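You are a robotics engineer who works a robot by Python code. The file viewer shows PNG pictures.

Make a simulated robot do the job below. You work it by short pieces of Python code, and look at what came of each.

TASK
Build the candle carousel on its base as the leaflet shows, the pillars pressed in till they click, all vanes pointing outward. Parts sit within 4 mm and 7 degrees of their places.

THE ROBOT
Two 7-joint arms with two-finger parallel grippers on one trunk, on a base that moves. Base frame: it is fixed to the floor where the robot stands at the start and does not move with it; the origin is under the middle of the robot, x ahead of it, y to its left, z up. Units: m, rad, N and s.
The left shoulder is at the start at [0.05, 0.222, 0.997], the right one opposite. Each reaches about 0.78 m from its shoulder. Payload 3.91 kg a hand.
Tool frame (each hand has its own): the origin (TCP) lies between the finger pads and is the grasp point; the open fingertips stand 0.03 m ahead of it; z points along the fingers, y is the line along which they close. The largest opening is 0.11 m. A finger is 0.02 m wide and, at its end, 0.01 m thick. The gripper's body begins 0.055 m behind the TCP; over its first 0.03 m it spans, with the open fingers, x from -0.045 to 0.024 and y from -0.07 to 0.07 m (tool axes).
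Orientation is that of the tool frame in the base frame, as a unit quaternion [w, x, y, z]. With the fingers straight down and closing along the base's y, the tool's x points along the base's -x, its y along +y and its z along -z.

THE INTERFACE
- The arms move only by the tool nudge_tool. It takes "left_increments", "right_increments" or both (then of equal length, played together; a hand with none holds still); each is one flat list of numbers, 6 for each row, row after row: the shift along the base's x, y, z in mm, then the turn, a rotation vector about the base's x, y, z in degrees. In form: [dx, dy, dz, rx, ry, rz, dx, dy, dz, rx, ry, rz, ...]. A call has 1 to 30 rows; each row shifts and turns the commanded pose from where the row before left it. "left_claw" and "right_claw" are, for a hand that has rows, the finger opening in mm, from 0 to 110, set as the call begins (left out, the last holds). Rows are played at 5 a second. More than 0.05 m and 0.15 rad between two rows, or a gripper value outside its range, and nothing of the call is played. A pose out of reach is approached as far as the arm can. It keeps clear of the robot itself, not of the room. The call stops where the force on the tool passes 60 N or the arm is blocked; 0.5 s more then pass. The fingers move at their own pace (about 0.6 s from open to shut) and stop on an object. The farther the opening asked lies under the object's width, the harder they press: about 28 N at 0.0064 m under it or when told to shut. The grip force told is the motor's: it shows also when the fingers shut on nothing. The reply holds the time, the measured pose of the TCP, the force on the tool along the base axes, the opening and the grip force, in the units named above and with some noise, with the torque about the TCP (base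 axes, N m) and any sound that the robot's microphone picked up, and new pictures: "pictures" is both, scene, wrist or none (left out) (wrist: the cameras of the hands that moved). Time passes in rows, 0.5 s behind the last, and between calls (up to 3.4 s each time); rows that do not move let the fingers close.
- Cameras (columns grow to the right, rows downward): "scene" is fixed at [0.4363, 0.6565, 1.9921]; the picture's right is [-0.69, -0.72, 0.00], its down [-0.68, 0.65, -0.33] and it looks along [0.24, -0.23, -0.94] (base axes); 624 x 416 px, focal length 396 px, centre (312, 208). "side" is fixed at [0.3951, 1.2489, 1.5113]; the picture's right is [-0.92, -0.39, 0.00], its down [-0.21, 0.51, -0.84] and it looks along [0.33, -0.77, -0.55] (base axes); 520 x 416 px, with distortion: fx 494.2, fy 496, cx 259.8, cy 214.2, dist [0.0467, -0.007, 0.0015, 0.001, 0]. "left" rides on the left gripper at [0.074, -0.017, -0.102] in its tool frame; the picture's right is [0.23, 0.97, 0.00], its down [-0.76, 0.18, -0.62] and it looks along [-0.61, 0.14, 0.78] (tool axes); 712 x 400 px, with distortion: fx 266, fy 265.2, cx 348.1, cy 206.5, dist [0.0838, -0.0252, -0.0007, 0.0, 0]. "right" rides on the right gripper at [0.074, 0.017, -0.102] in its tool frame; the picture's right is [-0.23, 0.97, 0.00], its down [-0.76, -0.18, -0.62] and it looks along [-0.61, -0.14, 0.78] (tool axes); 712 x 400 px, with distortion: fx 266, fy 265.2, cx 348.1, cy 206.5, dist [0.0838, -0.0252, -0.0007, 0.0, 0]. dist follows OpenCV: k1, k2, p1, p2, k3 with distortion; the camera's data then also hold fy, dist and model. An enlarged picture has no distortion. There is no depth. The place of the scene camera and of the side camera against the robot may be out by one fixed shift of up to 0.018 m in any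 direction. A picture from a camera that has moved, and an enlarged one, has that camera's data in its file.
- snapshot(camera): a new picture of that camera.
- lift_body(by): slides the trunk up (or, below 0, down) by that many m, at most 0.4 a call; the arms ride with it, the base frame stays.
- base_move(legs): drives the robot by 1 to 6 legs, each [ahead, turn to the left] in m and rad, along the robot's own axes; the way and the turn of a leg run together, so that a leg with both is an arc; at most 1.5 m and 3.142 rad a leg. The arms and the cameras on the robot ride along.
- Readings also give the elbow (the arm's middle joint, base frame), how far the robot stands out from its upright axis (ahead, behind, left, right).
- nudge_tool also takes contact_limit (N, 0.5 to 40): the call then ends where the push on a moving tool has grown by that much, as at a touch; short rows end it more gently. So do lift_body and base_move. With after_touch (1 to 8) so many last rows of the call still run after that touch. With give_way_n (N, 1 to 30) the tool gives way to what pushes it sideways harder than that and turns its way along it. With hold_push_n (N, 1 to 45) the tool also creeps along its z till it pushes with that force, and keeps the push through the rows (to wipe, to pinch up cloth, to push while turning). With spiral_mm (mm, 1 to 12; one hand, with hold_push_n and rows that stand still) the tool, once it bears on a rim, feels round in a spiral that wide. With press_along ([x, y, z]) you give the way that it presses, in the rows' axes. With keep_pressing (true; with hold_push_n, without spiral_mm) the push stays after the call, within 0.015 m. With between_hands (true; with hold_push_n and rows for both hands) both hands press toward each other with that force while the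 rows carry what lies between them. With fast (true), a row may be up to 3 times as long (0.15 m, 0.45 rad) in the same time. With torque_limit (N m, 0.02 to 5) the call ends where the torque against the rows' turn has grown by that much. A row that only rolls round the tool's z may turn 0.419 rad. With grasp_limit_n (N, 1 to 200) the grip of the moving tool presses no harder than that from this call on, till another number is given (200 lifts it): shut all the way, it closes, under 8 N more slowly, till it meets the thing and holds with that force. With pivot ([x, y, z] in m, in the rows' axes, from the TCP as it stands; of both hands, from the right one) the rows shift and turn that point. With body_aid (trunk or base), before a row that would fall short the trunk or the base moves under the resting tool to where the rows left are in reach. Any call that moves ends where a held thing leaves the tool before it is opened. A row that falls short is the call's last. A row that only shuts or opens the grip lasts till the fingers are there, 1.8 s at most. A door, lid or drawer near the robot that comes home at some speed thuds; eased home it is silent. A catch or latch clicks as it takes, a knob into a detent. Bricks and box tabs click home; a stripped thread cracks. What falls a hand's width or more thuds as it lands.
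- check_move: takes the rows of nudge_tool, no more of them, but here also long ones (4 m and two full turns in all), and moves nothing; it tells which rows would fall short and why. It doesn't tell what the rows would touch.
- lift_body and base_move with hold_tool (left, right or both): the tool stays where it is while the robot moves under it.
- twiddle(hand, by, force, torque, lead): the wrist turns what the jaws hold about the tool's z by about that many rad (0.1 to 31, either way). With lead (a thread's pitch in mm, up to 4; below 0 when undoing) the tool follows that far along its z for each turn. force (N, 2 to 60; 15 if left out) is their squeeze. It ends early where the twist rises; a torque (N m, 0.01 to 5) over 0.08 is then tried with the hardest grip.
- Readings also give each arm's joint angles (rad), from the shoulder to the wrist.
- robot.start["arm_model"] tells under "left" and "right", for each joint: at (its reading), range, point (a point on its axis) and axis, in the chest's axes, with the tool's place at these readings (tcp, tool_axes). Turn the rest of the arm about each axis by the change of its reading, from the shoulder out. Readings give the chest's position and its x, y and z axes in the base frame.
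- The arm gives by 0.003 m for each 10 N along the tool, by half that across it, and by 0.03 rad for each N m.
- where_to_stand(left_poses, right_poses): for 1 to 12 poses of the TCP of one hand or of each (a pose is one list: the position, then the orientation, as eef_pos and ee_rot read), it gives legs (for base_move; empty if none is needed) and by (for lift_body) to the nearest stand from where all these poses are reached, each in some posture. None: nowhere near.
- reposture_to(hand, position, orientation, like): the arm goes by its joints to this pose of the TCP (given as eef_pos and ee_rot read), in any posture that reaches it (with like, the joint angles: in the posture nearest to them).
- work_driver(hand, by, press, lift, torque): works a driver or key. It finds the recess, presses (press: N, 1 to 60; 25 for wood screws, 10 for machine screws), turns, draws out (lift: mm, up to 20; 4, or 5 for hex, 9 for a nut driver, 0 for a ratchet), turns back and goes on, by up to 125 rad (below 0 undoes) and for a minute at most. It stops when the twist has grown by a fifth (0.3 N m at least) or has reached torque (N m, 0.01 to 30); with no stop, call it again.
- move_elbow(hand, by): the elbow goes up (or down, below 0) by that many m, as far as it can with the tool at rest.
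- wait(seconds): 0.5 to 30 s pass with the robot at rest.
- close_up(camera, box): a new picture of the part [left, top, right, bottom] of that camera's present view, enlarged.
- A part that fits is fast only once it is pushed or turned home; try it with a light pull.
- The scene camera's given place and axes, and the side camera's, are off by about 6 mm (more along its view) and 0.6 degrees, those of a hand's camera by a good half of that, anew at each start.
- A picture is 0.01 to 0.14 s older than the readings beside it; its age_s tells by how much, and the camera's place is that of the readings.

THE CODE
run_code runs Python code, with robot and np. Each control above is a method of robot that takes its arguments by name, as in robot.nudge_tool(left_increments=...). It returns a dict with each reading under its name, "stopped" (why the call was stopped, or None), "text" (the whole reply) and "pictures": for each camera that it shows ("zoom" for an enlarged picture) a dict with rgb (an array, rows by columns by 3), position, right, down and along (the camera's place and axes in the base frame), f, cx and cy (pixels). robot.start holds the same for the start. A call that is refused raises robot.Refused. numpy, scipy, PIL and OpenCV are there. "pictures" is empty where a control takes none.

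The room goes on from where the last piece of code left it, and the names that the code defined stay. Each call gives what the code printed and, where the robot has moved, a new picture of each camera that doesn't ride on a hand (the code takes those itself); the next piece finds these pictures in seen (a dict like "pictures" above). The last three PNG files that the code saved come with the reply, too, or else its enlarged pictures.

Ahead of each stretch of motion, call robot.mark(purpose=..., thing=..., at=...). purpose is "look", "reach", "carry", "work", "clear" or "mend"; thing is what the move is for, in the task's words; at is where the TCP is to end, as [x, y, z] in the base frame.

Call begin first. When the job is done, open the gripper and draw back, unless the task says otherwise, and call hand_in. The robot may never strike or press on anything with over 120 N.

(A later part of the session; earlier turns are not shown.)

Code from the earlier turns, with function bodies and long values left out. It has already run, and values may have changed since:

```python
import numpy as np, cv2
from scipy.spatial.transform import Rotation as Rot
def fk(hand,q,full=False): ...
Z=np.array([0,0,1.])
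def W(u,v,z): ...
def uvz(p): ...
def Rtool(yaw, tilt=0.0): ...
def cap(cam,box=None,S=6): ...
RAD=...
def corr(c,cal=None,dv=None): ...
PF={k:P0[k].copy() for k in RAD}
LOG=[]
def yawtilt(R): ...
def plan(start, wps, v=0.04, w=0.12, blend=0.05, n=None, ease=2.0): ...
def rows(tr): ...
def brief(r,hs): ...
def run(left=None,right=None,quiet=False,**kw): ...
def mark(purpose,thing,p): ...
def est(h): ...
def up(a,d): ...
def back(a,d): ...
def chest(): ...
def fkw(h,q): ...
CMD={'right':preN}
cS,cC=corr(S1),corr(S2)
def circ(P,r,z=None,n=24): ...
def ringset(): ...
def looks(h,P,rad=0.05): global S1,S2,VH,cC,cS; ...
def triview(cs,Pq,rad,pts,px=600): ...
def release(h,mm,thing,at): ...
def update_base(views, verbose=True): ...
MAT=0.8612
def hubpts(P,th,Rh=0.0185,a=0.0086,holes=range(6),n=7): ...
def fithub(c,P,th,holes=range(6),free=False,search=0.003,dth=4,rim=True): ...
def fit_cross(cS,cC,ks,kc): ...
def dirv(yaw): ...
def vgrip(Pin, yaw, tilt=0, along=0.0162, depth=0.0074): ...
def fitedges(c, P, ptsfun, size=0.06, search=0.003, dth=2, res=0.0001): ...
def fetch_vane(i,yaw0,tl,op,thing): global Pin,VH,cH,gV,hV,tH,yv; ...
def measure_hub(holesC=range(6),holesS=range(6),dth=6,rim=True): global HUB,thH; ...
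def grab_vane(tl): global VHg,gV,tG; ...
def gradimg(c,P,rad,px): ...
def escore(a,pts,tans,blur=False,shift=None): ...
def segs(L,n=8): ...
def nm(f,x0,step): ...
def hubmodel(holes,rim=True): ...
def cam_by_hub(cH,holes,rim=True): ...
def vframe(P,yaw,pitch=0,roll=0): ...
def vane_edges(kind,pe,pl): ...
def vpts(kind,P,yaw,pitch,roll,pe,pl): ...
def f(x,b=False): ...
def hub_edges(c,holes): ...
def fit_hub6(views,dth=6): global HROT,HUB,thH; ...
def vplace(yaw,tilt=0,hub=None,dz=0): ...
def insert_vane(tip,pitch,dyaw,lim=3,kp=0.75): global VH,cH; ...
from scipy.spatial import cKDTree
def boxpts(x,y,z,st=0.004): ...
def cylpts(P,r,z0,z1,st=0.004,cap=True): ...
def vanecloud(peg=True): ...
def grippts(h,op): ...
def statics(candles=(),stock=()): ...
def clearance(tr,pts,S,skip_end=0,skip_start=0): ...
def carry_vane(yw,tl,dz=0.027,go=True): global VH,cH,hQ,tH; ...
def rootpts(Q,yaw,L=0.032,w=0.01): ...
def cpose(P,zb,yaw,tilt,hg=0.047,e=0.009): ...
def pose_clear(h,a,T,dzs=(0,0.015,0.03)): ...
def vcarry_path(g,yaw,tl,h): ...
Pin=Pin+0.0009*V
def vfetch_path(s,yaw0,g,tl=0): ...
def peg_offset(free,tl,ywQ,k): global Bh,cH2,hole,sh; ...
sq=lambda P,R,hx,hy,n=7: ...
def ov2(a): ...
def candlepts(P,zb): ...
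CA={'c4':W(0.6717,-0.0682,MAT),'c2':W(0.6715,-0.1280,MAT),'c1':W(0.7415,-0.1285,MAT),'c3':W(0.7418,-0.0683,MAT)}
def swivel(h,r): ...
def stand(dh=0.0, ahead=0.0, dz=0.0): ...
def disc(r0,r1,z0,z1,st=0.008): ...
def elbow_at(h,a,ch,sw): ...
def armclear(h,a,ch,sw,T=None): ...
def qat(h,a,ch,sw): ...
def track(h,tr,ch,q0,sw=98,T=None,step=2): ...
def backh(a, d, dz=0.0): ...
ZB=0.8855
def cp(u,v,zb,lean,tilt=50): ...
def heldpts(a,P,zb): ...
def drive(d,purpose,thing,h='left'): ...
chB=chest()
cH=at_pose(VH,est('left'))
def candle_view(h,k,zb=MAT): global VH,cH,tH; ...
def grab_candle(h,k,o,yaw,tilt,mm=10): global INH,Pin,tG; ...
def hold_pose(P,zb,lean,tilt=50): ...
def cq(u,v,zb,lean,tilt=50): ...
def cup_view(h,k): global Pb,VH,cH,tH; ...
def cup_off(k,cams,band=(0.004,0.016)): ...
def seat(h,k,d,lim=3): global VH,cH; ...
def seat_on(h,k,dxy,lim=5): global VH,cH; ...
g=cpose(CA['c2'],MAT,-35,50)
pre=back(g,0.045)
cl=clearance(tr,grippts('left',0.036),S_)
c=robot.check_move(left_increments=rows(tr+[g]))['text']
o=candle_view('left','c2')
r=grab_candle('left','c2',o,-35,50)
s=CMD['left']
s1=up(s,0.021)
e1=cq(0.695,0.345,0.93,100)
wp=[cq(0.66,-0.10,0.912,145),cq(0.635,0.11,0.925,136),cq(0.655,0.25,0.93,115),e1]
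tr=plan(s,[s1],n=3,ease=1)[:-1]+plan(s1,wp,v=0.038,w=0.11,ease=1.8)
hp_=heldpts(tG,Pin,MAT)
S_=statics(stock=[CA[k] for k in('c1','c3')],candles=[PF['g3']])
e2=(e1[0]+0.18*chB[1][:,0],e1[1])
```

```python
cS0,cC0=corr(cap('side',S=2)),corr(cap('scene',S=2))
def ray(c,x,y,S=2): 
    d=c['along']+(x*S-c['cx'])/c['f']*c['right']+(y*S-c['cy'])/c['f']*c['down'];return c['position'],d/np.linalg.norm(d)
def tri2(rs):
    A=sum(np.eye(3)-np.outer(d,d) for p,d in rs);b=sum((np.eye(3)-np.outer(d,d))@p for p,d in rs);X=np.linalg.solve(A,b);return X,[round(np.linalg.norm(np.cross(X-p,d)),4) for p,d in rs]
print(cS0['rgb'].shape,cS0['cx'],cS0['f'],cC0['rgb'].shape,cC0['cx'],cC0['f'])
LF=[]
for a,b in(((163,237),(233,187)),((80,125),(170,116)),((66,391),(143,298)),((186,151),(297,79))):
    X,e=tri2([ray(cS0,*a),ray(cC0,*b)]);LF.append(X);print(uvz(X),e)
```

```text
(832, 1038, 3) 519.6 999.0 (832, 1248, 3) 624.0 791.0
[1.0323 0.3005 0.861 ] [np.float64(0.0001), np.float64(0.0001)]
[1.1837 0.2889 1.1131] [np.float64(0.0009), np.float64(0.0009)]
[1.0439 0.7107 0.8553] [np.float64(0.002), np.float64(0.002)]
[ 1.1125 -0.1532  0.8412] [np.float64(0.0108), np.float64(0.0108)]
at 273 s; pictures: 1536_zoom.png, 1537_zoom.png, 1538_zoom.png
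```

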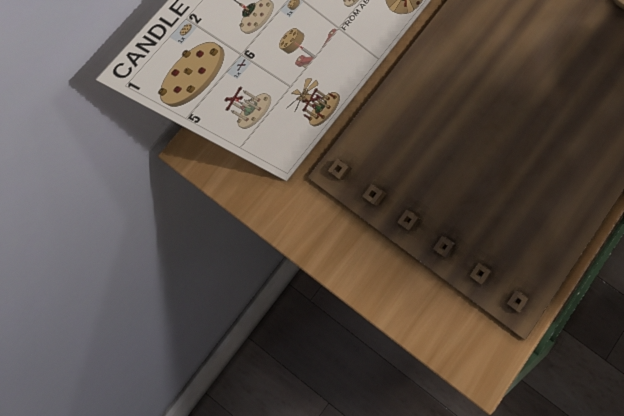

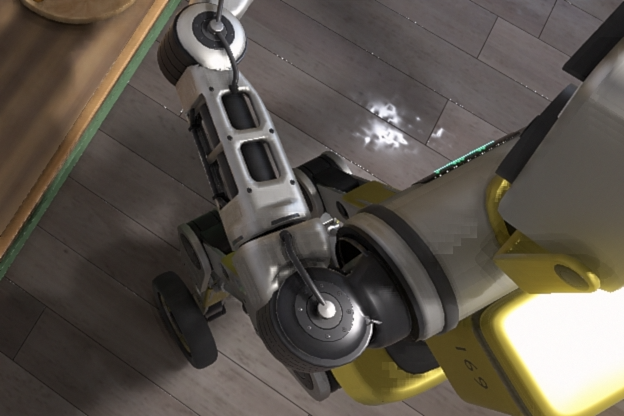

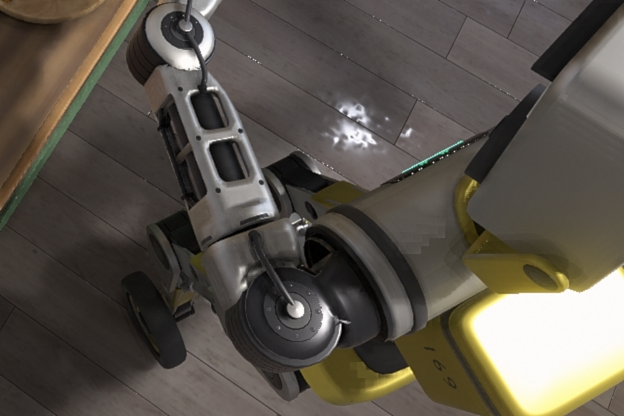

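```python
LFP=np.array([LF[0]+a*(LF[1]-LF[0])+b*(LF[2]-LF[0]) for a in np.linspace(0,1,30) for b in np.linspace(0,1,42)])
mark('carry','candle',hold_pose(PF['g4'],ZB,50)[0])
r=run(left=tr);CMD['left']=e1
assert not r['stopped'] and r['left_grip_width']>0.011 and uvz(r['left_elbow'])[1]>0.45
r=drive(0.18,'carry','candle')
```

```text
left cam-tcp [0.6948 0.3609 0.9895] (np.float64(-79.86), np.float64(49.76), np.float64(-0.39)) read [0.6926 0.3616 0.9904] F [ 0.2 -0.2 -0.5] T [-0.02  0.01  0.  ] w 0.0126 g 13.5 q [1.874, 1.703, -2.073, 1.979, 2.107, -0.73, -0.894] elb [0.4664 0.7034 1.1619]
t 277.4 chest z 1.18 ["left joints allow a turn about the tool's z of: [2.094, -3.84]", 'stops so far: 1']
left cam-tcp [0.8486 0.2682 0.9908] (np.float64(-79.64), np.float64(49.74), np.float64(-0.46)) read [0.8481 0.2676 0.9889] F [-0.1 -0.2 -0.4] T [0.   0.   0.04] w 0.0126 g 13.6 q [1.874, 1.703, -2.073, 1.981, 2.105, -0.728, -0.892] elb [0.6199 0.6075 1.1656]
right cam-tcp [ 0.3978 -0.2939  1.0907] (np.float64(-139.85), np.float64(-34.94), np.float64(-0.38)) read [ 0.3982 -0.2925  1.0909] F [-1.  -0.6 -0.1] T [-0.03  0.02 -0.01] w 0.0364 g 0.0 q [2.065, 1.813, -1.733, 2.037, -1.025, 1.555, -0.916] elb [ 0.0613 -0.263   1.1495]
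t 279.1 chest z 1.1789 ['stops so far: 1']
right pred-est [-0.073   1.0717  0.1264] [-0.1824 -0.3347  0.0398]
left pred-est [-0.6578  1.8136  0.6453] [-0.0622 -0.5276 -0.1126]
chest [0.3242 0.1819 1.1789] -31.090075917263636
at 279 s; pictures: scene, side
```

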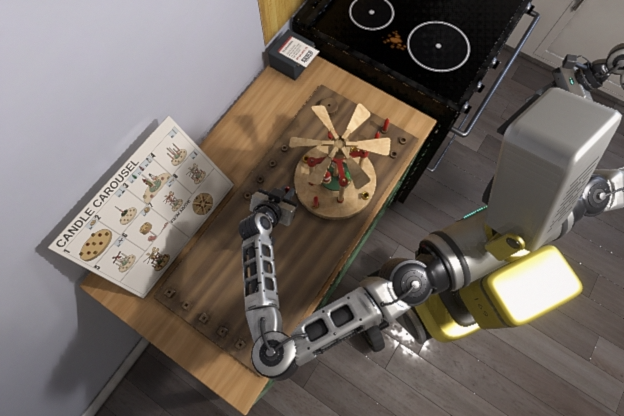

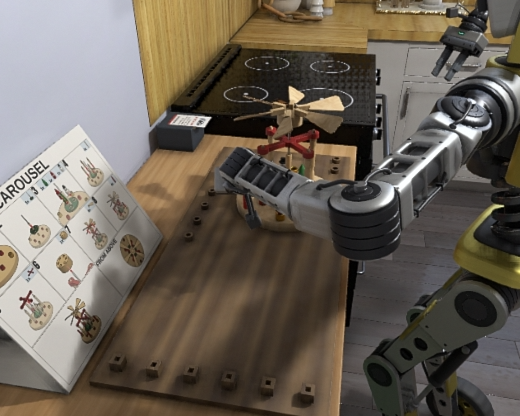

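```python
chF=chest();s=CMD['left'];hv=hold_pose(PF['g4'],0.9080,50)
wp=[cq(0.90,0.175,0.925,66),cq(0.892,0.125,0.918,53),hv]
tr=plan(s,wp,v=0.036,w=0.12,ease=1.8)
S_=np.vstack([statics(stock=[CA[k] for k in('c1','c3')],candles=[PF['g3']]),LFP])
c1_,c2_=clearance(tr+[up(hv,-0.024)]*2,grippts('left',0.014),S_),clearance(tr,hp_,S_);print(len(tr),c1_,c2_)
q=track('left',tr,chF,LOG[-1]['left_joint angles'],sw=100,step=3,T=cKDTree(S_))
c=robot.check_move(left_increments=rows(tr+[up(hv,-0.026)]))['text'];print(c)
assert 'every row' in c and c1_[1]>15 and c2_[1]>5
r=run(left=tr);CMD['left']=hv
cup_view('left','g4')
```

```text
11 (array([53, 51, 49, 44, 38, 35, 37, 37, 38, 31, 26, 16]), 16.0) (array([51, 50, 46, 44, 42, 41, 40, 37, 21, 11]), 8.9)
   [0.848 0.268 0.99 ] q [ 1.01  1.69 -1.29  1.99  2.25 -0.63 -0.99] m 0.53 jump 0.86 clr [121, 121, 121] D 0.35
   [0.871 0.238 0.988] q [ 1.97  1.47 -2.23  1.76  2.41 -0.82 -1.24] m 0.34 jump 0.96 clr [111, 111, 111] D 0.4
   [0.901 0.195 0.986] q [ 1.57  1.17 -1.81  1.38  2.52 -1.14 -1.52] m 0.34 jump 0.42 clr [103, 103, 103] D 0.48
   [0.899 0.13  0.973] q [ 1.52  0.85 -1.8   1.06  2.57 -1.36 -1.72] m 0.29 jump 0.32 clr [56, 56, 54] D 0.52
   [0.897 0.123 0.968] q [ 1.5   0.82 -1.79  1.04  2.56 -1.37 -1.73] m 0.3 jump 0.03 clr [50, 50, 48] D 0.53
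every row is in reach
left cam-tcp [0.8964 0.122  0.9687] (np.float64(-129.56), np.float64(49.82), np.float64(-0.57)) read [0.8956 0.1225 0.9684] F [-1.  -0.2  0.1] T [0.   0.01 0.  ] w 0.0126 g 12.4 q [1.438, 0.831, -1.665, 1.04, 2.478, -1.393, -1.688] elb [0.7715 0.4111 1.1526]
t 282.0 chest z 1.1816 ["left joints allow a turn about the tool's z of: [1.396, -4.887]", 'stops so far: 1']
foot - cup by readings [-0.3    -0.0792  6.3053]
at 282 s; pictures: scene, side, t.png
```

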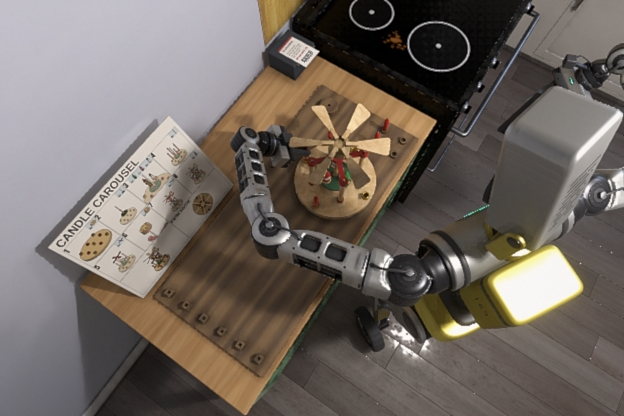

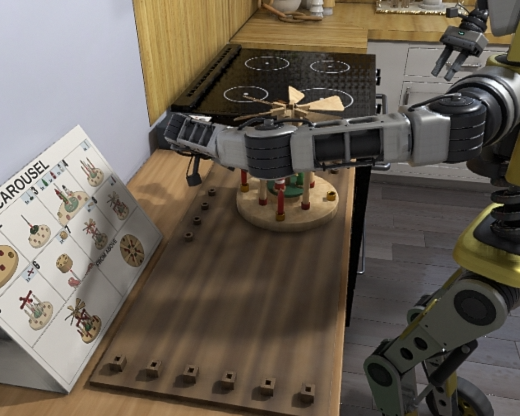

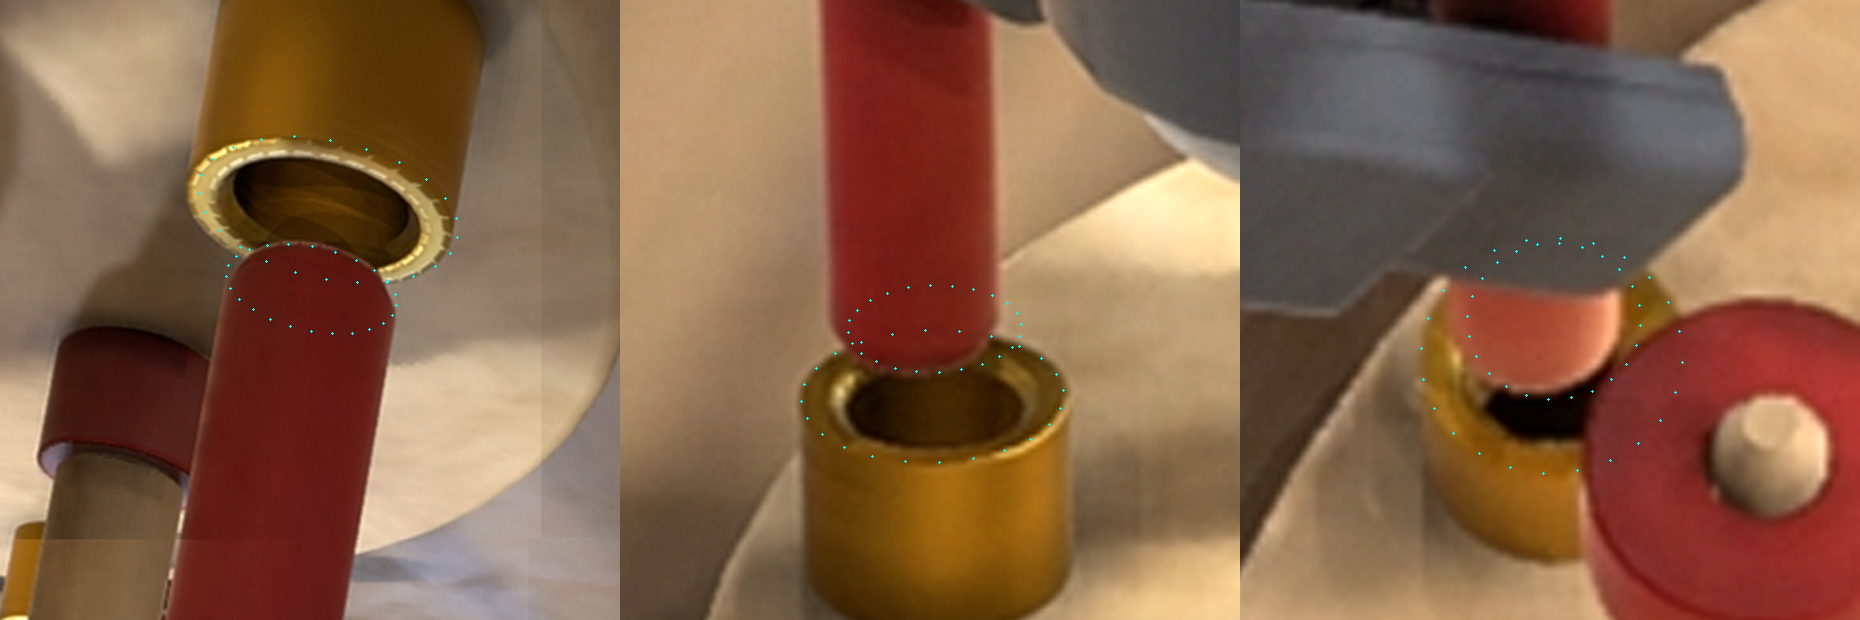

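```python
d=cup_off('g4',(cH,cS))
r=LOG[-1];pf,Rf,_=fkw('left',r['left_joint angles']);print('fk-cmd',uvz(pf-CMD['left'][0])*1000,'est-cmd',uvz(est('left')[0]-CMD['left'][0])*1000,yawtilt(Rf))
for r_ in LOG[-12:]:
    if r_.get('left_joint angles') is not None:
        p,R=fk('left',r_['left_joint angles']);Rc=np.array(r_['chest axes']).T;print(r_['t'],uvz(Rc@p+r_['chest position']),uvz(r_['left_eef_pos']))
```

```text
view e [-0.82  0.57  0.  ] cup 0.75 10.82 candle [(np.float64(0.12), np.float64(7.02)), (np.float64(0.1), np.float64(7.04))]
  view e [-0.98 -0.22  0.  ] cup 0.02 10.67 candle [(np.float64(-1.3), np.float64(6.65)), (np.float64(-1.3), np.float64(6.65))]
candle - cup [1.1945 0.5927 0.    ]
fk-cmd [ 1.4142 -0.894   0.3436] est-cmd [-0.0782 -0.7564  0.16  ] (np.float64(-129.62), np.float64(49.85), np.float64(-0.44))
257.2 [ 0.6577 -0.0581  0.9219] [ 0.6596 -0.0569  0.9218]
258.1 [ 0.6579 -0.0581  0.9219] [ 0.6594 -0.0572  0.9218]
261.9 [0.7708 0.2323 0.9655] [0.7701 0.2315 0.9692]
263.7 [0.7703 0.2299 0.958 ] [0.7697 0.229  0.9589]
266.2 [0.7693 0.2293 0.945 ] [0.769  0.2288 0.9449]
267.3 [0.7698 0.2301 0.9451] [0.769  0.2288 0.9448]
270.7 [ 0.631  -0.0979  0.9481] [ 0.631  -0.0978  0.9482]
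272.1 [ 0.6578 -0.118   0.9213] [ 0.6582 -0.1182  0.9225]
273.1 [ 0.6577 -0.1181  0.9213] [ 0.6582 -0.1183  0.9225]
277.4 [0.6933 0.3609 0.9907] [0.6926 0.3616 0.9904]
279.1 [0.8486 0.2696 0.9896] [0.8481 0.2676 0.9889]
282.0 [0.898  0.1221 0.9688] [0.8956 0.1225 0.9684]
at 282 s; pictures: none, as the robot has not moved
```

```python
r=seat('left','g4',d*0.9,lim=4.5)
```

```text
left cam-tcp [0.8949 0.123  0.9475] (np.float64(-130.0), np.float64(50.05), np.float64(-0.15)) read [0.8946 0.1221 0.9467] F [-0.7 -0.7  1.6] T [-0.06  0.05  0.01] w 0.0126 g 12.9 q [1.382, 0.815, -1.648, 1.011, 2.47, -1.379, -1.733] elb [0.7683 0.4048 1.1368]
t 284.9 chest z 1.1815 ["left joints allow a turn about the tool's z of: [1.396, -4.887]", 'stops so far: 1', "stopped in row 11 (left hand): the force on the tool changed by as much as was asked; the commanded pose now lies on the row's line, as far along as the tool got"]
went 21.8 of 22.6
at 285 s; pictures: scene, side, t.png
```

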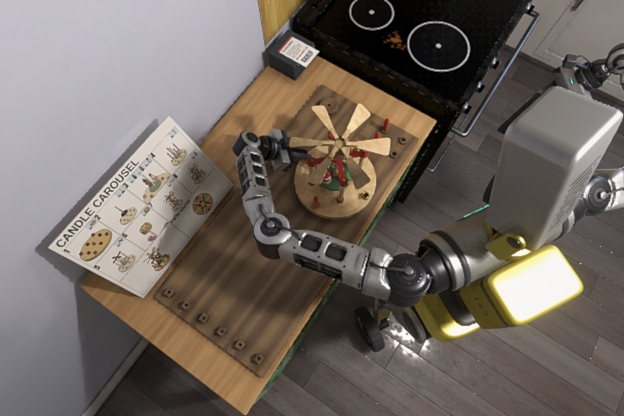

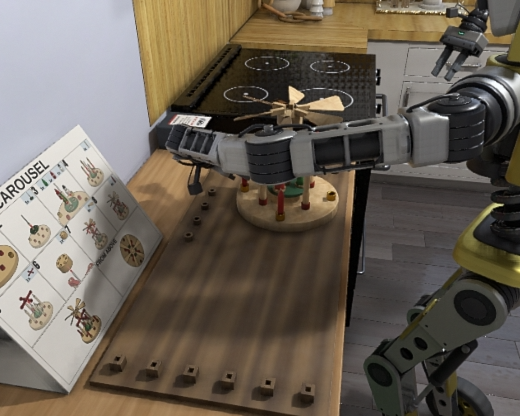

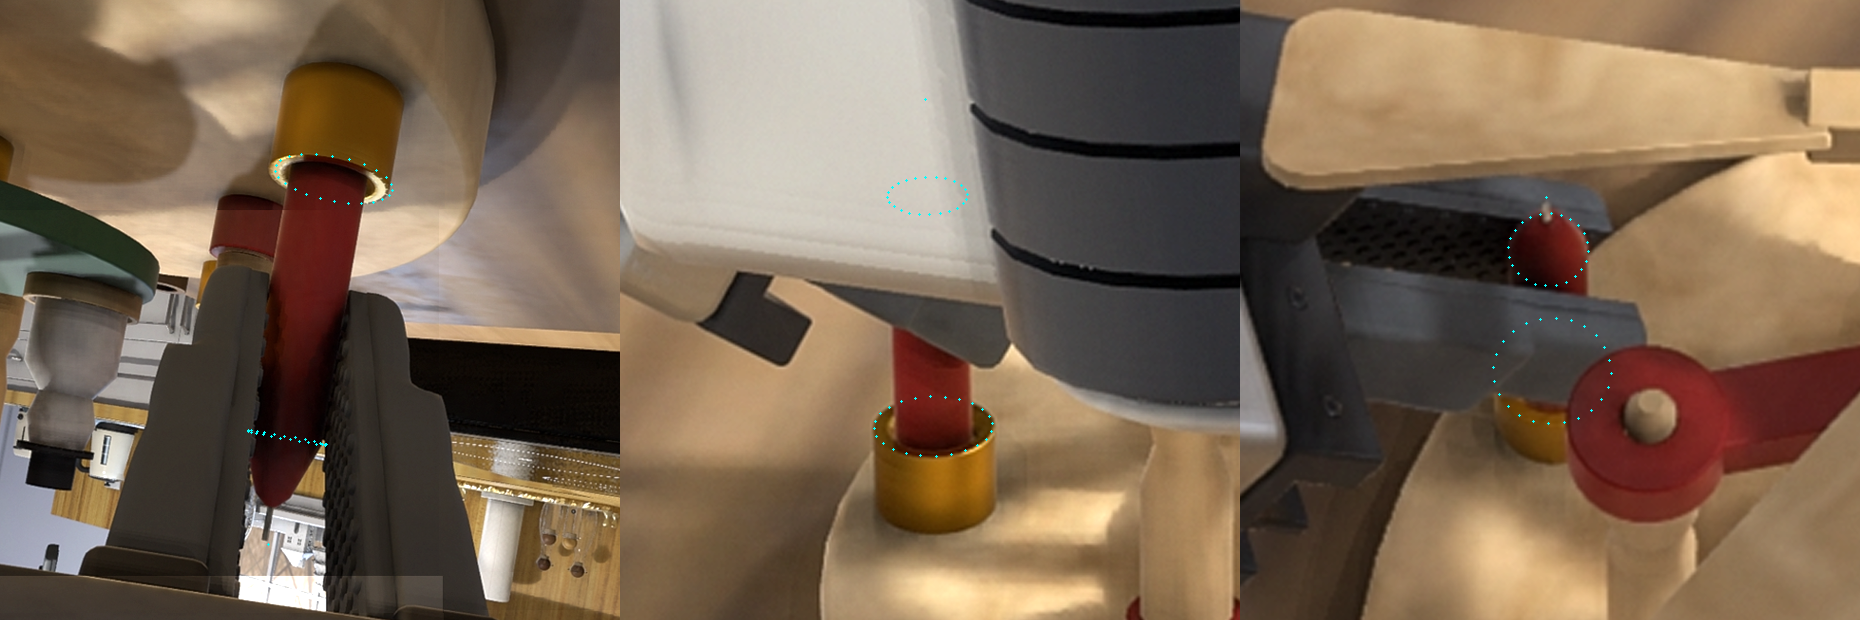

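```python
CMD['right']=(est('right')[0],CMD['right'][1])
S_=np.vstack([statics(stock=[CA[k] for k in('c1','c3')],candles=[PF['g3'],PF['g4']]),LFP])
STOVE=np.array([W(u,v,0.925) for u in np.arange(0.55,1.2,0.01) for v in np.arange(-0.5,-0.279,0.01)]+[W(u,-0.28,z) for u in np.arange(0.55,1.2,0.01) for z in np.arange(.85,.925,.01)])
S2_=np.vstack([S_,STOVE]);T2=cKDTree(S2_)
sR=CMD['right'];g=cpose(CA['c1'],MAT,30,50);pre=back(g,0.045)
trR=plan(sR,[(W(0.57,-0.22,1.05),Rtool(-20,25)),pre],v=0.04,w=0.135,blend=0.08)
print(len(trR),clearance(trR+[g,g],grippts('right',0.036),S2_))
q=track('right',trR+[g],chF,LOG[-1]['right_joint angles'],sw=90,step=3,T=T2)
print(robot.check_move(right_increments=rows(trR+[g]))['text'])
sL=CMD['left']
trL=plan(sL,[backh(sL,0.042,0.022),(W(0.88,0.30,1.04),Rtool(-112,42)),(W(0.76,0.44,1.07),Rtool(-90,30))],v=0.038,w=0.12,blend=0.04)
print(len(trL),clearance(trL,grippts('left',0.036),S_))
q=track('left',trL,chF,LOG[-1]['left_joint angles'],sw=100,step=3,T=T2)
print(robot.check_move(left_increments=rows(trL))['text'])
```

```text
27 (array([80, 80, 80, 80, 80, 80, 80, 80, 80, 80, 80, 80, 80, 80, 80, 80, 80, 80, 80, 80, 80, 80, 78, 57, 37, 24, 21, 11]), 11.2)
   [ 0.398 -0.293  1.091] q [ 1.17  1.86 -1.02  2.03 -0.87  1.36 -1.07] m 0.48 jump 0.89 clr [343, 343, 343] D 0.34
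   [ 0.419 -0.285  1.086] q [ 1.1   1.77 -0.91  2.06 -0.97  1.38 -1.19] m 0.45 jump 0.12 clr [328, 328, 328] D 0.34
   [ 0.45  -0.271  1.079] q [ 0.35  1.71 -0.17  2.1  -1.08  1.35 -1.4 ] m 0.41 jump 0.74 clr [309, 309, 309] D 0.33
   [ 0.48  -0.258  1.071] q [-0.75  1.71  0.97  2.14 -1.26  1.39 -1.57] m 0.37 jump 1.14 clr [294, 294, 294] D 0.32
   [ 0.511 -0.245  1.064] q [-0.98  1.83  1.17  2.18 -1.4   1.34 -1.78] m 0.18 jump 0.22 clr [280, 280, 280] D 0.31
   [ 0.542 -0.232  1.057] q [ 1.89  1.21 -1.71  2.21 -1.6   1.36 -1.98] m 0.3 jump 2.88 clr [265, 269, 269] D 0.3
   [ 0.577 -0.216  1.042] q [ 1.72  1.13 -1.6   2.23 -1.8   1.29 -2.22] m 0.28 jump 0.24 clr [242, 249, 249] D 0.29
   [ 0.627 -0.19   1.006] q [ 1.52  1.08 -1.58  2.15 -1.93  0.97 -2.53] m 0.36 jump 0.32 clr [190, 194, 194] D 0.31
   [ 0.68  -0.163  0.964] q [ 1.34  0.96 -1.57  1.94  1.34 -0.63  0.08] m 0.57 jump 3.27 clr [122, 125, 125] D 0.36
   [ 0.728 -0.137  0.922] q [ 1.22  0.77 -1.55  1.72  1.43 -0.52 -0.19] m 0.8 jump 0.26 clr [79, 83, 83] D 0.41
   [ 0.728 -0.137  0.922] q [ 1.22  0.77 -1.55  1.72  1.43 -0.52 -0.19] m 0.8 jump 0.0 clr [79, 83, 83] D 0.41
every row is in reach
14 (array([11, 11, 17, 35, 44, 64, 80, 80, 80, 80, 80, 80, 80]), 10.5)
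   [0.896 0.122 0.947] q [ 1.45  0.81 -1.77  1.02  2.55 -1.35 -1.76] m 0.31 jump 0.12 clr [54, 52, 48] D 0.53
   [0.916 0.177 0.98 ] q [ 1.52  0.93 -1.76  1.03  2.53 -1.44 -1.74] m 0.34 jump 0.12 clr [95, 95, 94] D 0.53
   [0.888 0.272 1.026] q [ 1.84  1.33 -1.95  1.45  2.41 -1.36 -1.5 ] m 0.45 jump 0.42 clr [160, 160, 160] D 0.47
   [0.83  0.358 1.052] q [ 0.67  1.83 -0.77  1.8   2.39 -1.26 -1.35] m 0.47 jump 1.18 clr [205, 205, 205] D 0.4
   [0.766 0.433 1.069] q [ 1.12  2.17 -1.17  2.03  2.31 -1.29 -1.24] m 0.4 jump 0.46 clr [205, 205, 205] D 0.34
   [0.76 0.44 1.07] q [ 1.14  2.2  -1.18  2.04  2.3  -1.29 -1.24] m 0.37 jump 0.03 clr [205, 205, 205] D 0.34
every row is in reach
at 285 s; pictures: scene, side
```

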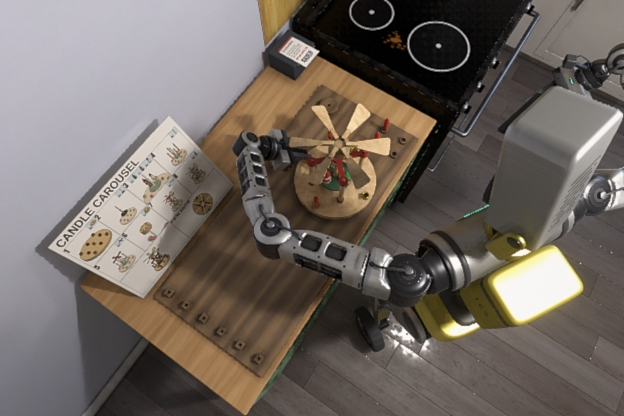

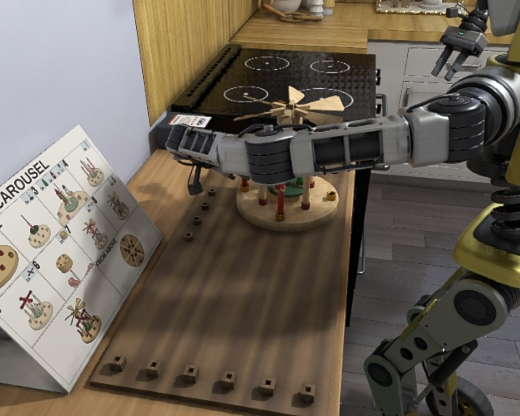

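```python
q0=np.array(LOG[-1]['right_joint angles'])
far=(back(g,0.13)[0]+0.015*Z,g[1]);print(uvz(far[0]))
L=qat('right',far,chF,98);print([(np.round(q,2),round(m,2)) for q,m in L])
qT=[q for q,m in L if q[5]<0 and q[1]<1.57][0]
trj=[fkw('right',q0+(qT-q0)*t)[:2] for t in np.linspace(0,1,16)]
for a in trj[::2]: print(np.round(uvz(a[0]),3),np.round(uvz(a[1][:,2]),2))
print(clearance(trj,grippts('right',0.036),S2_))
print('in');q=track('right',plan(far,[g]),chF,qT,sw=98,step=3,T=T2)
print('g2');trg=plan(up(g,0.02),[cp(0.70,-0.09,0.915,-150),cp(0.66,0.03,0.92,-148),cpose(PF['g2'],0.908,35,50)],v=0.036)
S3=np.vstack([statics(stock=[CA['c3']],candles=[PF['g3'],PF['g4']]),STOVE])
print(clearance(trg+[up(trg[-1],-.023)]*2,grippts('right',0.036),S3),clearance(trg,heldpts(g,CA['c1'],MAT),S3));q=track('right',trg,chF,q,sw=98,step=3,T=T2)
print('g1');g3_=cpose(CA['c3'],MAT,40,50);trg=plan(up(g3_,0.045),[cpose(PF['g1'],0.908,50,50)],v=0.036)
S3=np.vstack([statics(candles=[PF['g3'],PF['g4'],PF['g2']]),STOVE])
print(clearance([g3_]+trg+[up(trg[-1],-.023)]*2,grippts('right',0.036),S3));q=track('right',trg,chF,q,sw=98,step=3,T=T2)
```

```text
[ 0.6413 -0.1863  1.0203]
[(array([ 1.72,  1.13, -1.87,  2.01,  1.84, -0.55, -0.37]), np.float64(0.5)), (array([ 1.72,  1.13, -1.87,  2.01, -1.3 ,  0.55,  2.77]), np.float64(0.23))]
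[ 0.399 -0.293  1.091] [ 0.43  0.37 -0.82]
[ 0.461 -0.241  1.142] [ 0.59  0.62 -0.52]
[ 0.51  -0.217  1.202] [ 0.69  0.7  -0.16]
[ 0.557 -0.224  1.244] [0.78 0.61 0.12]
[ 0.605 -0.25   1.249] [0.89 0.4  0.22]
[ 0.647 -0.271  1.208] [0.97 0.21 0.09]
[ 0.67  -0.264  1.134] [ 0.97  0.15 -0.21]
[ 0.66  -0.221  1.055] [ 0.81  0.27 -0.53]
(array([80, 80, 80, 80, 80, 80, 80, 80, 80, 80, 80, 80, 80, 80, 80]), 80.0)
in
   [ 0.641 -0.186  1.02 ] q [ 1.72  1.13 -1.87  2.01  1.84 -0.55 -0.37] m 0.5 jump 0.0 clr [166, 166, 166] D 0.35
   [ 0.684 -0.161  0.971] q [ 1.47  0.95 -1.73  1.89  1.62 -0.49 -0.23] m 0.62 jump 0.24 clr [119, 119, 119] D 0.38
   [ 0.728 -0.137  0.922] q [ 1.4   0.75 -1.79  1.72  1.52 -0.39 -0.16] m 0.78 jump 0.2 clr [83, 83, 83] D 0.41
   [ 0.728 -0.137  0.922] q [ 1.4   0.75 -1.79  1.72  1.52 -0.39 -0.16] m 0.78 jump 0.0 clr [83, 83, 83] D 0.41
g2
(array([22, 18, 19, 31, 30, 47, 56, 40, 25, 31, 34, 19]), 16.4) (array([43, 39, 32, 31, 42, 48, 38, 32, 21,  8]), 7.1)
   [ 0.728 -0.137  0.942] q [ 1.45  0.77 -1.79  1.74  1.54 -0.42 -0.14] m 0.77 jump 0.05 clr [99, 101, 101] D 0.41
   [ 0.687 -0.093  0.972] q [ 1.51  0.83 -1.79  2.02  1.19 -0.49  0.28] m 0.5 jump 0.42 clr [141, 148, 150] D 0.35
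   [0.654 0.004 0.979] q [ 1.54  0.68 -1.84  2.24  0.73 -0.66  0.86] m 0.27 jump 0.58 clr [127, 127, 127] D 0.29
   [0.658 0.096 0.97 ] q [ 1.56  0.34 -1.89  2.2   0.54 -0.78  1.18] m 0.32 jump 0.33 clr [78, 78, 78] D 0.3
   [0.659 0.104 0.968] q [ 1.54  0.32 -1.88  2.18  0.54 -0.79  1.18] m 0.33 jump 0.03 clr [73, 73, 73] D 0.31
g1
(array([40, 69, 65, 56, 43, 39, 34, 19]), 18.6)
   [ 0.729 -0.079  0.967] q [ 1.55  0.67 -1.85  1.77  1.72 -0.43 -0.28] m 0.72 jump 1.46 clr [129, 137, 137] D 0.4
   [ 0.755 -0.031  0.968] q [ 1.5   0.51 -1.77  1.66  1.8  -0.5  -0.4 ] m 0.79 jump 0.15 clr [104, 104, 104] D 0.42
   [ 0.767 -0.007  0.968] q [ 1.55  0.42 -1.83  1.59  1.94 -0.48 -0.52] m 0.74 jump 0.14 clr [78, 78, 78] D 0.44
at 285 s; pictures: none, as the robot has not moved
```

```python
def segd(a,b,c,d,n=40):
    t=np.linspace(0,1,n)[:,None];return cKDTree(c+(d-c)*np.linspace(0,1,200)[:,None]).query(a+(b-a)*t)[0].min()
LOS=np.vstack([PF[k]+dz*Z+(cS['position']-PF[k]-dz*Z)*np.linspace(0,1,150)[:,None] for k in('g1','g2') for dz in(-0.01,0.025)]);TL=cKDTree(LOS);GP=grippts('left',0.036)[::7];TS_=cKDTree(S_)
res=[]
for u in np.arange(0.52,0.97,0.06):
  for v in np.arange(0.26,0.66,0.06):
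    for z in(1.0,1.08,1.16,1.24):
      for yaw,tl in((-130,45),(-110,45),(-90,45),(-60,45)):
        a=(W(u,v,z),Rtool(yaw,tl));m=min(armclear('left',a,chF,sw,TL)[0] for sw in(88,104))
        if m<5: continue
        D=armclear('left',a,chF,96,TL)[1]
        if not 0.27<D<0.555: continue
        P=a[0]+GP@a[1].T
        if TL.query(P)[0].min()<0.015: continue
        cl=TS_.query(P)[0].min()
        if cl<0.08: continue
        L=qat('left',a,chF,96)
        if not L: continue
        q,mm=min(L,key=lambda l:np.abs(l[0]-LOG[-1]['left_joint angles']).sum())
        res.append((round(np.linalg.norm(a[0]-sL[0]),2),round(u,2),round(v,2),z,yaw,m,round(cl,3),round(mm,2),np.round(q,2)))
res.sort(key=lambda x:x[0])
for x in res[:25]:print(x)
```

```text
(np.float64(0.32), np.float64(0.88), np.float64(0.26), 1.24, -130, 16, np.float64(0.108), np.float64(0.13), array([ 2.32,  1.02, -2.11,  1.08,  2.66, -1.88, -1.47]))
(np.float64(0.33), np.float64(0.82), np.float64(0.26), 1.24, -60, 14, np.float64(0.106), np.float64(0.45), array([ 0.49,  1.99, -0.01,  2.06,  2.19, -1.03, -0.06]))
(np.float64(0.33), np.float64(0.94), np.float64(0.26), 1.24, -110, 21, np.float64(0.121), np.float64(0.2), array([ 2.32,  0.98, -2.18,  0.92,  2.66, -1.72, -1.34]))
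(np.float64(0.35), np.float64(0.76), np.float64(0.26), 1.24, -90, 21, np.float64(0.1), np.float64(0.24), array([ 0.57,  2.02, -0.12,  2.03,  2.62, -1.18, -0.7 ]))
(np.float64(0.35), np.float64(0.76), np.float64(0.26), 1.24, -60, 42, np.float64(0.099), np.float64(0.27), array([ 0.73,  2.15, -0.17,  2.25,  2.33, -0.96, -0.03]))
(np.float64(0.35), np.float64(0.88), np.float64(0.32), 1.24, -130, 5, np.float64(0.141), np.float64(0.04), array([ 2.5 ,  1.06, -2.37,  1.04,  2.71, -1.97, -1.61]))
(np.float64(0.35), np.float64(0.88), np.float64(0.32), 1.24, -60, 15, np.float64(0.142), np.float64(0.54), array([ 0.49,  2.01, -0.16,  1.8 ,  2.33, -1.08, -0.4 ]))
(np.float64(0.36), np.float64(0.82), np.float64(0.32), 1.24, -90, 17, np.float64(0.122), np.float64(0.18), array([ 0.51,  2.03, -0.22,  1.75,  2.68, -1.33, -0.97]))
(np.float64(0.36), np.float64(0.82), np.float64(0.32), 1.24, -60, 50, np.float64(0.119), np.float64(0.46), array([ 0.78,  2.11, -0.36,  2.02,  2.37, -1.05, -0.33]))
(np.float64(0.36), np.float64(0.94), np.float64(0.32), 1.24, -110, 12, np.float64(0.159), np.float64(0.18), array([ 2.4 ,  1.03, -2.3 ,  0.85,  2.67, -1.83, -1.44]))
(np.float64(0.38), np.float64(0.7), np.float64(0.26), 1.24, -110, 22, np.float64(0.108), np.float64(0.01), array([ 0.57,  2.08, -0.13,  2.08,  2.85, -1.32, -1.01]))
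(np.float64(0.38), np.float64(0.7), np.float64(0.26), 1.24, -90, 54, np.float64(0.106), np.float64(0.16), array([ 0.82,  2.11, -0.25,  2.22,  2.7 , -1.15, -0.63]))
(np.float64(0.38), np.float64(0.76), np.float64(0.32), 1.24, -110, 22, np.float64(0.116), np.float64(0.08), array([ 0.56,  2.03, -0.24,  1.82,  2.78, -1.53, -1.18]))
(np.float64(0.38), np.float64(0.76), np.float64(0.32), 1.24, -90, 56, np.float64(0.12), np.float64(0.13), array([ 0.78,  2.14, -0.42,  1.97,  2.73, -1.29, -0.92]))
(np.float64(0.38), np.float64(0.76), np.float64(0.32), 1.24, -60, 91, np.float64(0.113), np.float64(0.26), array([ 0.93,  2.3 , -0.46,  2.2 ,  2.52, -1.01, -0.35]))
(np.float64(0.39), np.float64(0.7), np.float64(0.38), 1.16, -130, 5, np.float64(0.121), np.float64(0.18), array([ 1.01,  2.04, -0.82,  1.99,  2.68, -1.72, -1.56]))
(np.float64(0.39), np.float64(0.88), np.float64(0.38), 1.24, -90, 5, np.float64(0.182), np.float64(0.19), array([ 0.28,  1.98, -0.11,  1.4 ,  2.67, -1.52, -1.16]))
(np.float64(0.39), np.float64(0.88), np.float64(0.38), 1.24, -60, 36, np.float64(0.178), np.float64(0.45), array([ 0.69,  2.05, -0.4 ,  1.72,  2.42, -1.16, -0.59]))
(np.float64(0.39), np.float64(0.94), np.float64(0.38), 1.24, -60, 5, np.float64(0.194), np.float64(0.47), array([ 0.3 ,  1.96, -0.07,  1.46,  2.4 , -1.2 , -0.66]))
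(np.float64(0.4), np.float64(0.7), np.float64(0.32), 1.24, -130, 22, np.float64(0.124), np.float64(0.33), array([ 0.56,  2.06, -0.21,  1.91, -0.25,  1.68,  1.76]))
(np.float64(0.4), np.float64(0.7), np.float64(0.32), 1.24, -110, 61, np.float64(0.123), np.float64(0.0), array([ 0.83,  2.14, -0.42,  2.03,  2.86, -1.49, -1.14]))
(np.float64(0.4), np.float64(0.7), np.float64(0.32), 1.24, -90, 90, np.float64(0.124), np.float64(0.05), array([ 0.99,  2.28, -0.52,  2.16,  2.81, -1.29, -0.89]))
(np.float64(0.4), np.float64(0.82), np.float64(0.38), 1.24, -110, 9, np.float64(0.168), np.float64(0.13), array([ 0.38,  1.98, -0.16,  1.48,  2.73, -1.73, -1.35]))
(np.float64(0.4), np.float64(0.82), np.float64(0.38), 1.24, -90, 35, np.float64(0.162), np.float64(0.15), array([ 0.67,  2.08, -0.43,  1.66,  2.71, -1.46, -1.11]))
(np.float64(0.4), np.float64(0.82), np.float64(0.38), 1.24, -60, 63, np.float64(0.156), np.float64(0.32), array([ 0.87,  2.24, -0.57,  1.93,  2.54, -1.1 , -0.61]))
at 285 s; pictures: none, as the robot has not moved
```

```python
pk=(W(0.85,0.38,1.25),Rtool(-66,45))
trL=plan(sL,[backh(sL,0.042,0.022),(W(0.905,0.275,1.06),Rtool(-110,48)),pk],v=0.04,w=0.12,blend=0.04)
cl=clearance(trL,grippts('left',0.036),S_);print(len(trL),cl)
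c=robot.check_move(left_increments=rows(trL))['text'];print(c)
assert 'every row' in c and cl[1]>8
release('left',36,'candle',pk[0])
r=run(left=trL);CMD['left']=pk
looks(None,PF['ctr']+0.05*Z,0.16)
update_base([(cS,['g1','g2','g3','g4']),(cC,['g2'])])
pts=np.vstack([circ(PF[k],RAD[k]) for k in('g1','g2','g3','g4')]+[[PF[k]*[1,1,0]+(ZB+0.082)*Z] for k in('g3','g4')])
triview((cS,cC),PF['ctr']+0.05*Z,0.16,pts,900)
```

```text
15 (array([11, 11, 18, 38, 49, 61, 78, 71, 69, 80, 80, 80, 80, 80]), 10.5)
every row is in reach
opened 0.036 None
left cam-tcp [0.8503 0.3804 1.2503] (np.float64(-65.71), np.float64(44.67), np.float64(-0.57)) read [0.8491 0.3812 1.25  ] F [-0.4 -0.3  0.2] T [-0.01 -0.01 -0.03] w 0.036 g 0.0 q [1.913, 1.686, -1.131, 1.742, 2.044, -1.63, -0.349] elb [0.6189 0.6065 1.1801]
t 288.6 chest z 1.1803 ["left joints allow a turn about the tool's z of: [2.618, -3.316]", 'stops so far: 1']
base shift [ 1.11 -0.21] turn -0.43 res {'g1': 1.99, 'g2': 0.09, 'g3': 0.06, 'g4': 0.19}
at 289 s; pictures: scene, side, t.png
```

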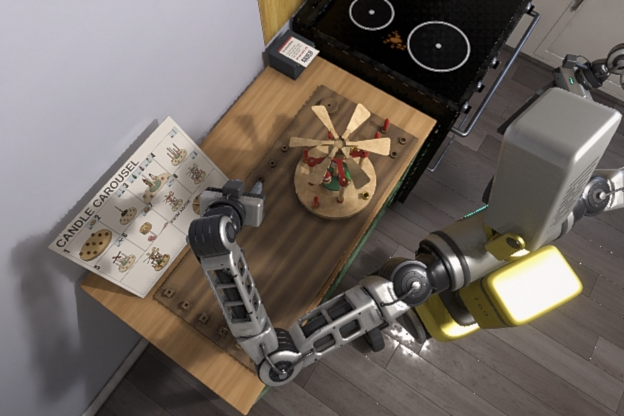

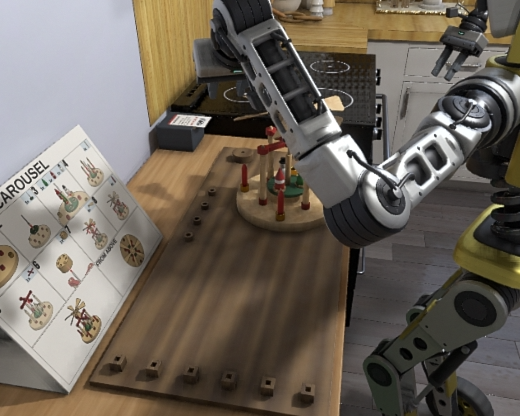

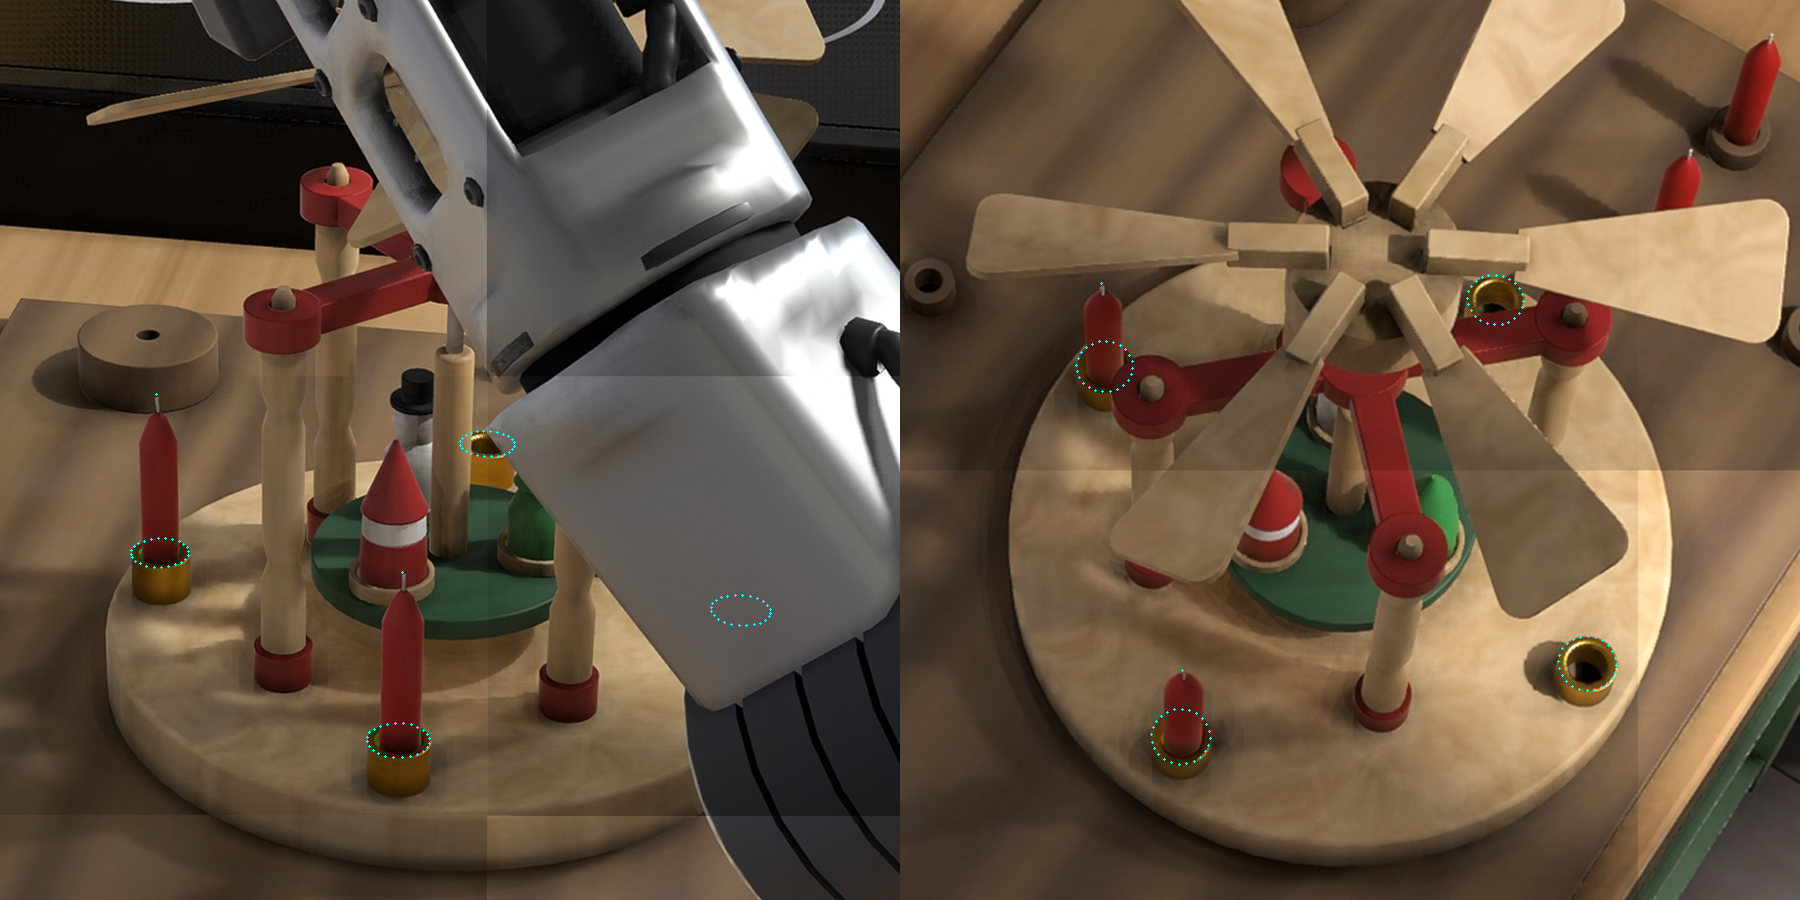

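```python
qq=Rot.from_matrix(far[1]).as_quat();mark('reach','candle',g[0])
try:
    r=robot.reposture_to(hand='right',position=[float(x) for x in far[0]],orientation=[float(qq[3]),float(qq[0]),float(qq[1]),float(qq[2])],like=[float(x) for x in qT])
    brief(r,['right']);CMD['right']=far
    print(uvz(est('right')[0]-far[0])*1000)
except robot.Refused as e: print('refused',e)
```

```text
right cam-tcp [ 0.6419 -0.1864  1.0175] (np.float64(29.98), np.float64(50.11), np.float64(0.1)) read [ 0.6418 -0.1858  1.0202] F [ 0.3 -0.4 -1.6] T [-0.    0.04  0.02] w 0.0364 g 0.1 q [1.642, 1.134, -1.789, 2.011, 1.81, -0.571, -0.356] elb [ 0.2405 -0.3312  1.1851]
t 292.7 chest z 1.1792 ['stops so far: 1']
[ 0.2547  0.4502 -1.3837]
at 293 s; pictures: scene, side
```

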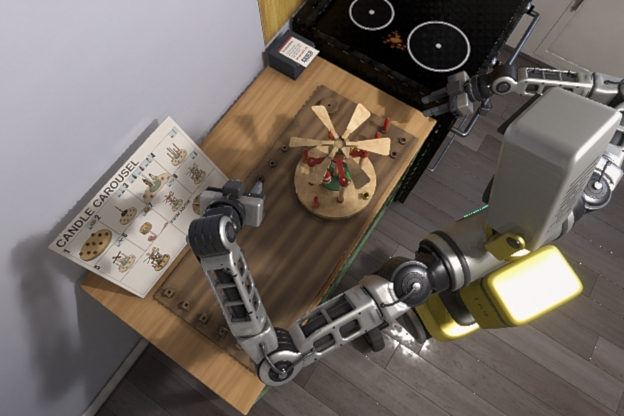

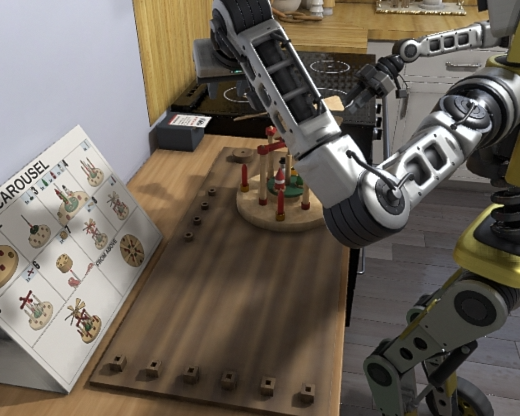

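```python
pre=far
o=candle_view('right','c1')
print(robot.check_move(right_increments=rows(plan(far,[g],v=0.03)))['text'])
```

```text
band z 0.023 off -1.58 r 6.82 D 0.247
  band z 0.037 off -1.6 r 6.85 D 0.247
  band z 0.051 off -1.6 r 6.8 D 0.247
every row is in reach
at 293 s; pictures: scene, side, t.png
```

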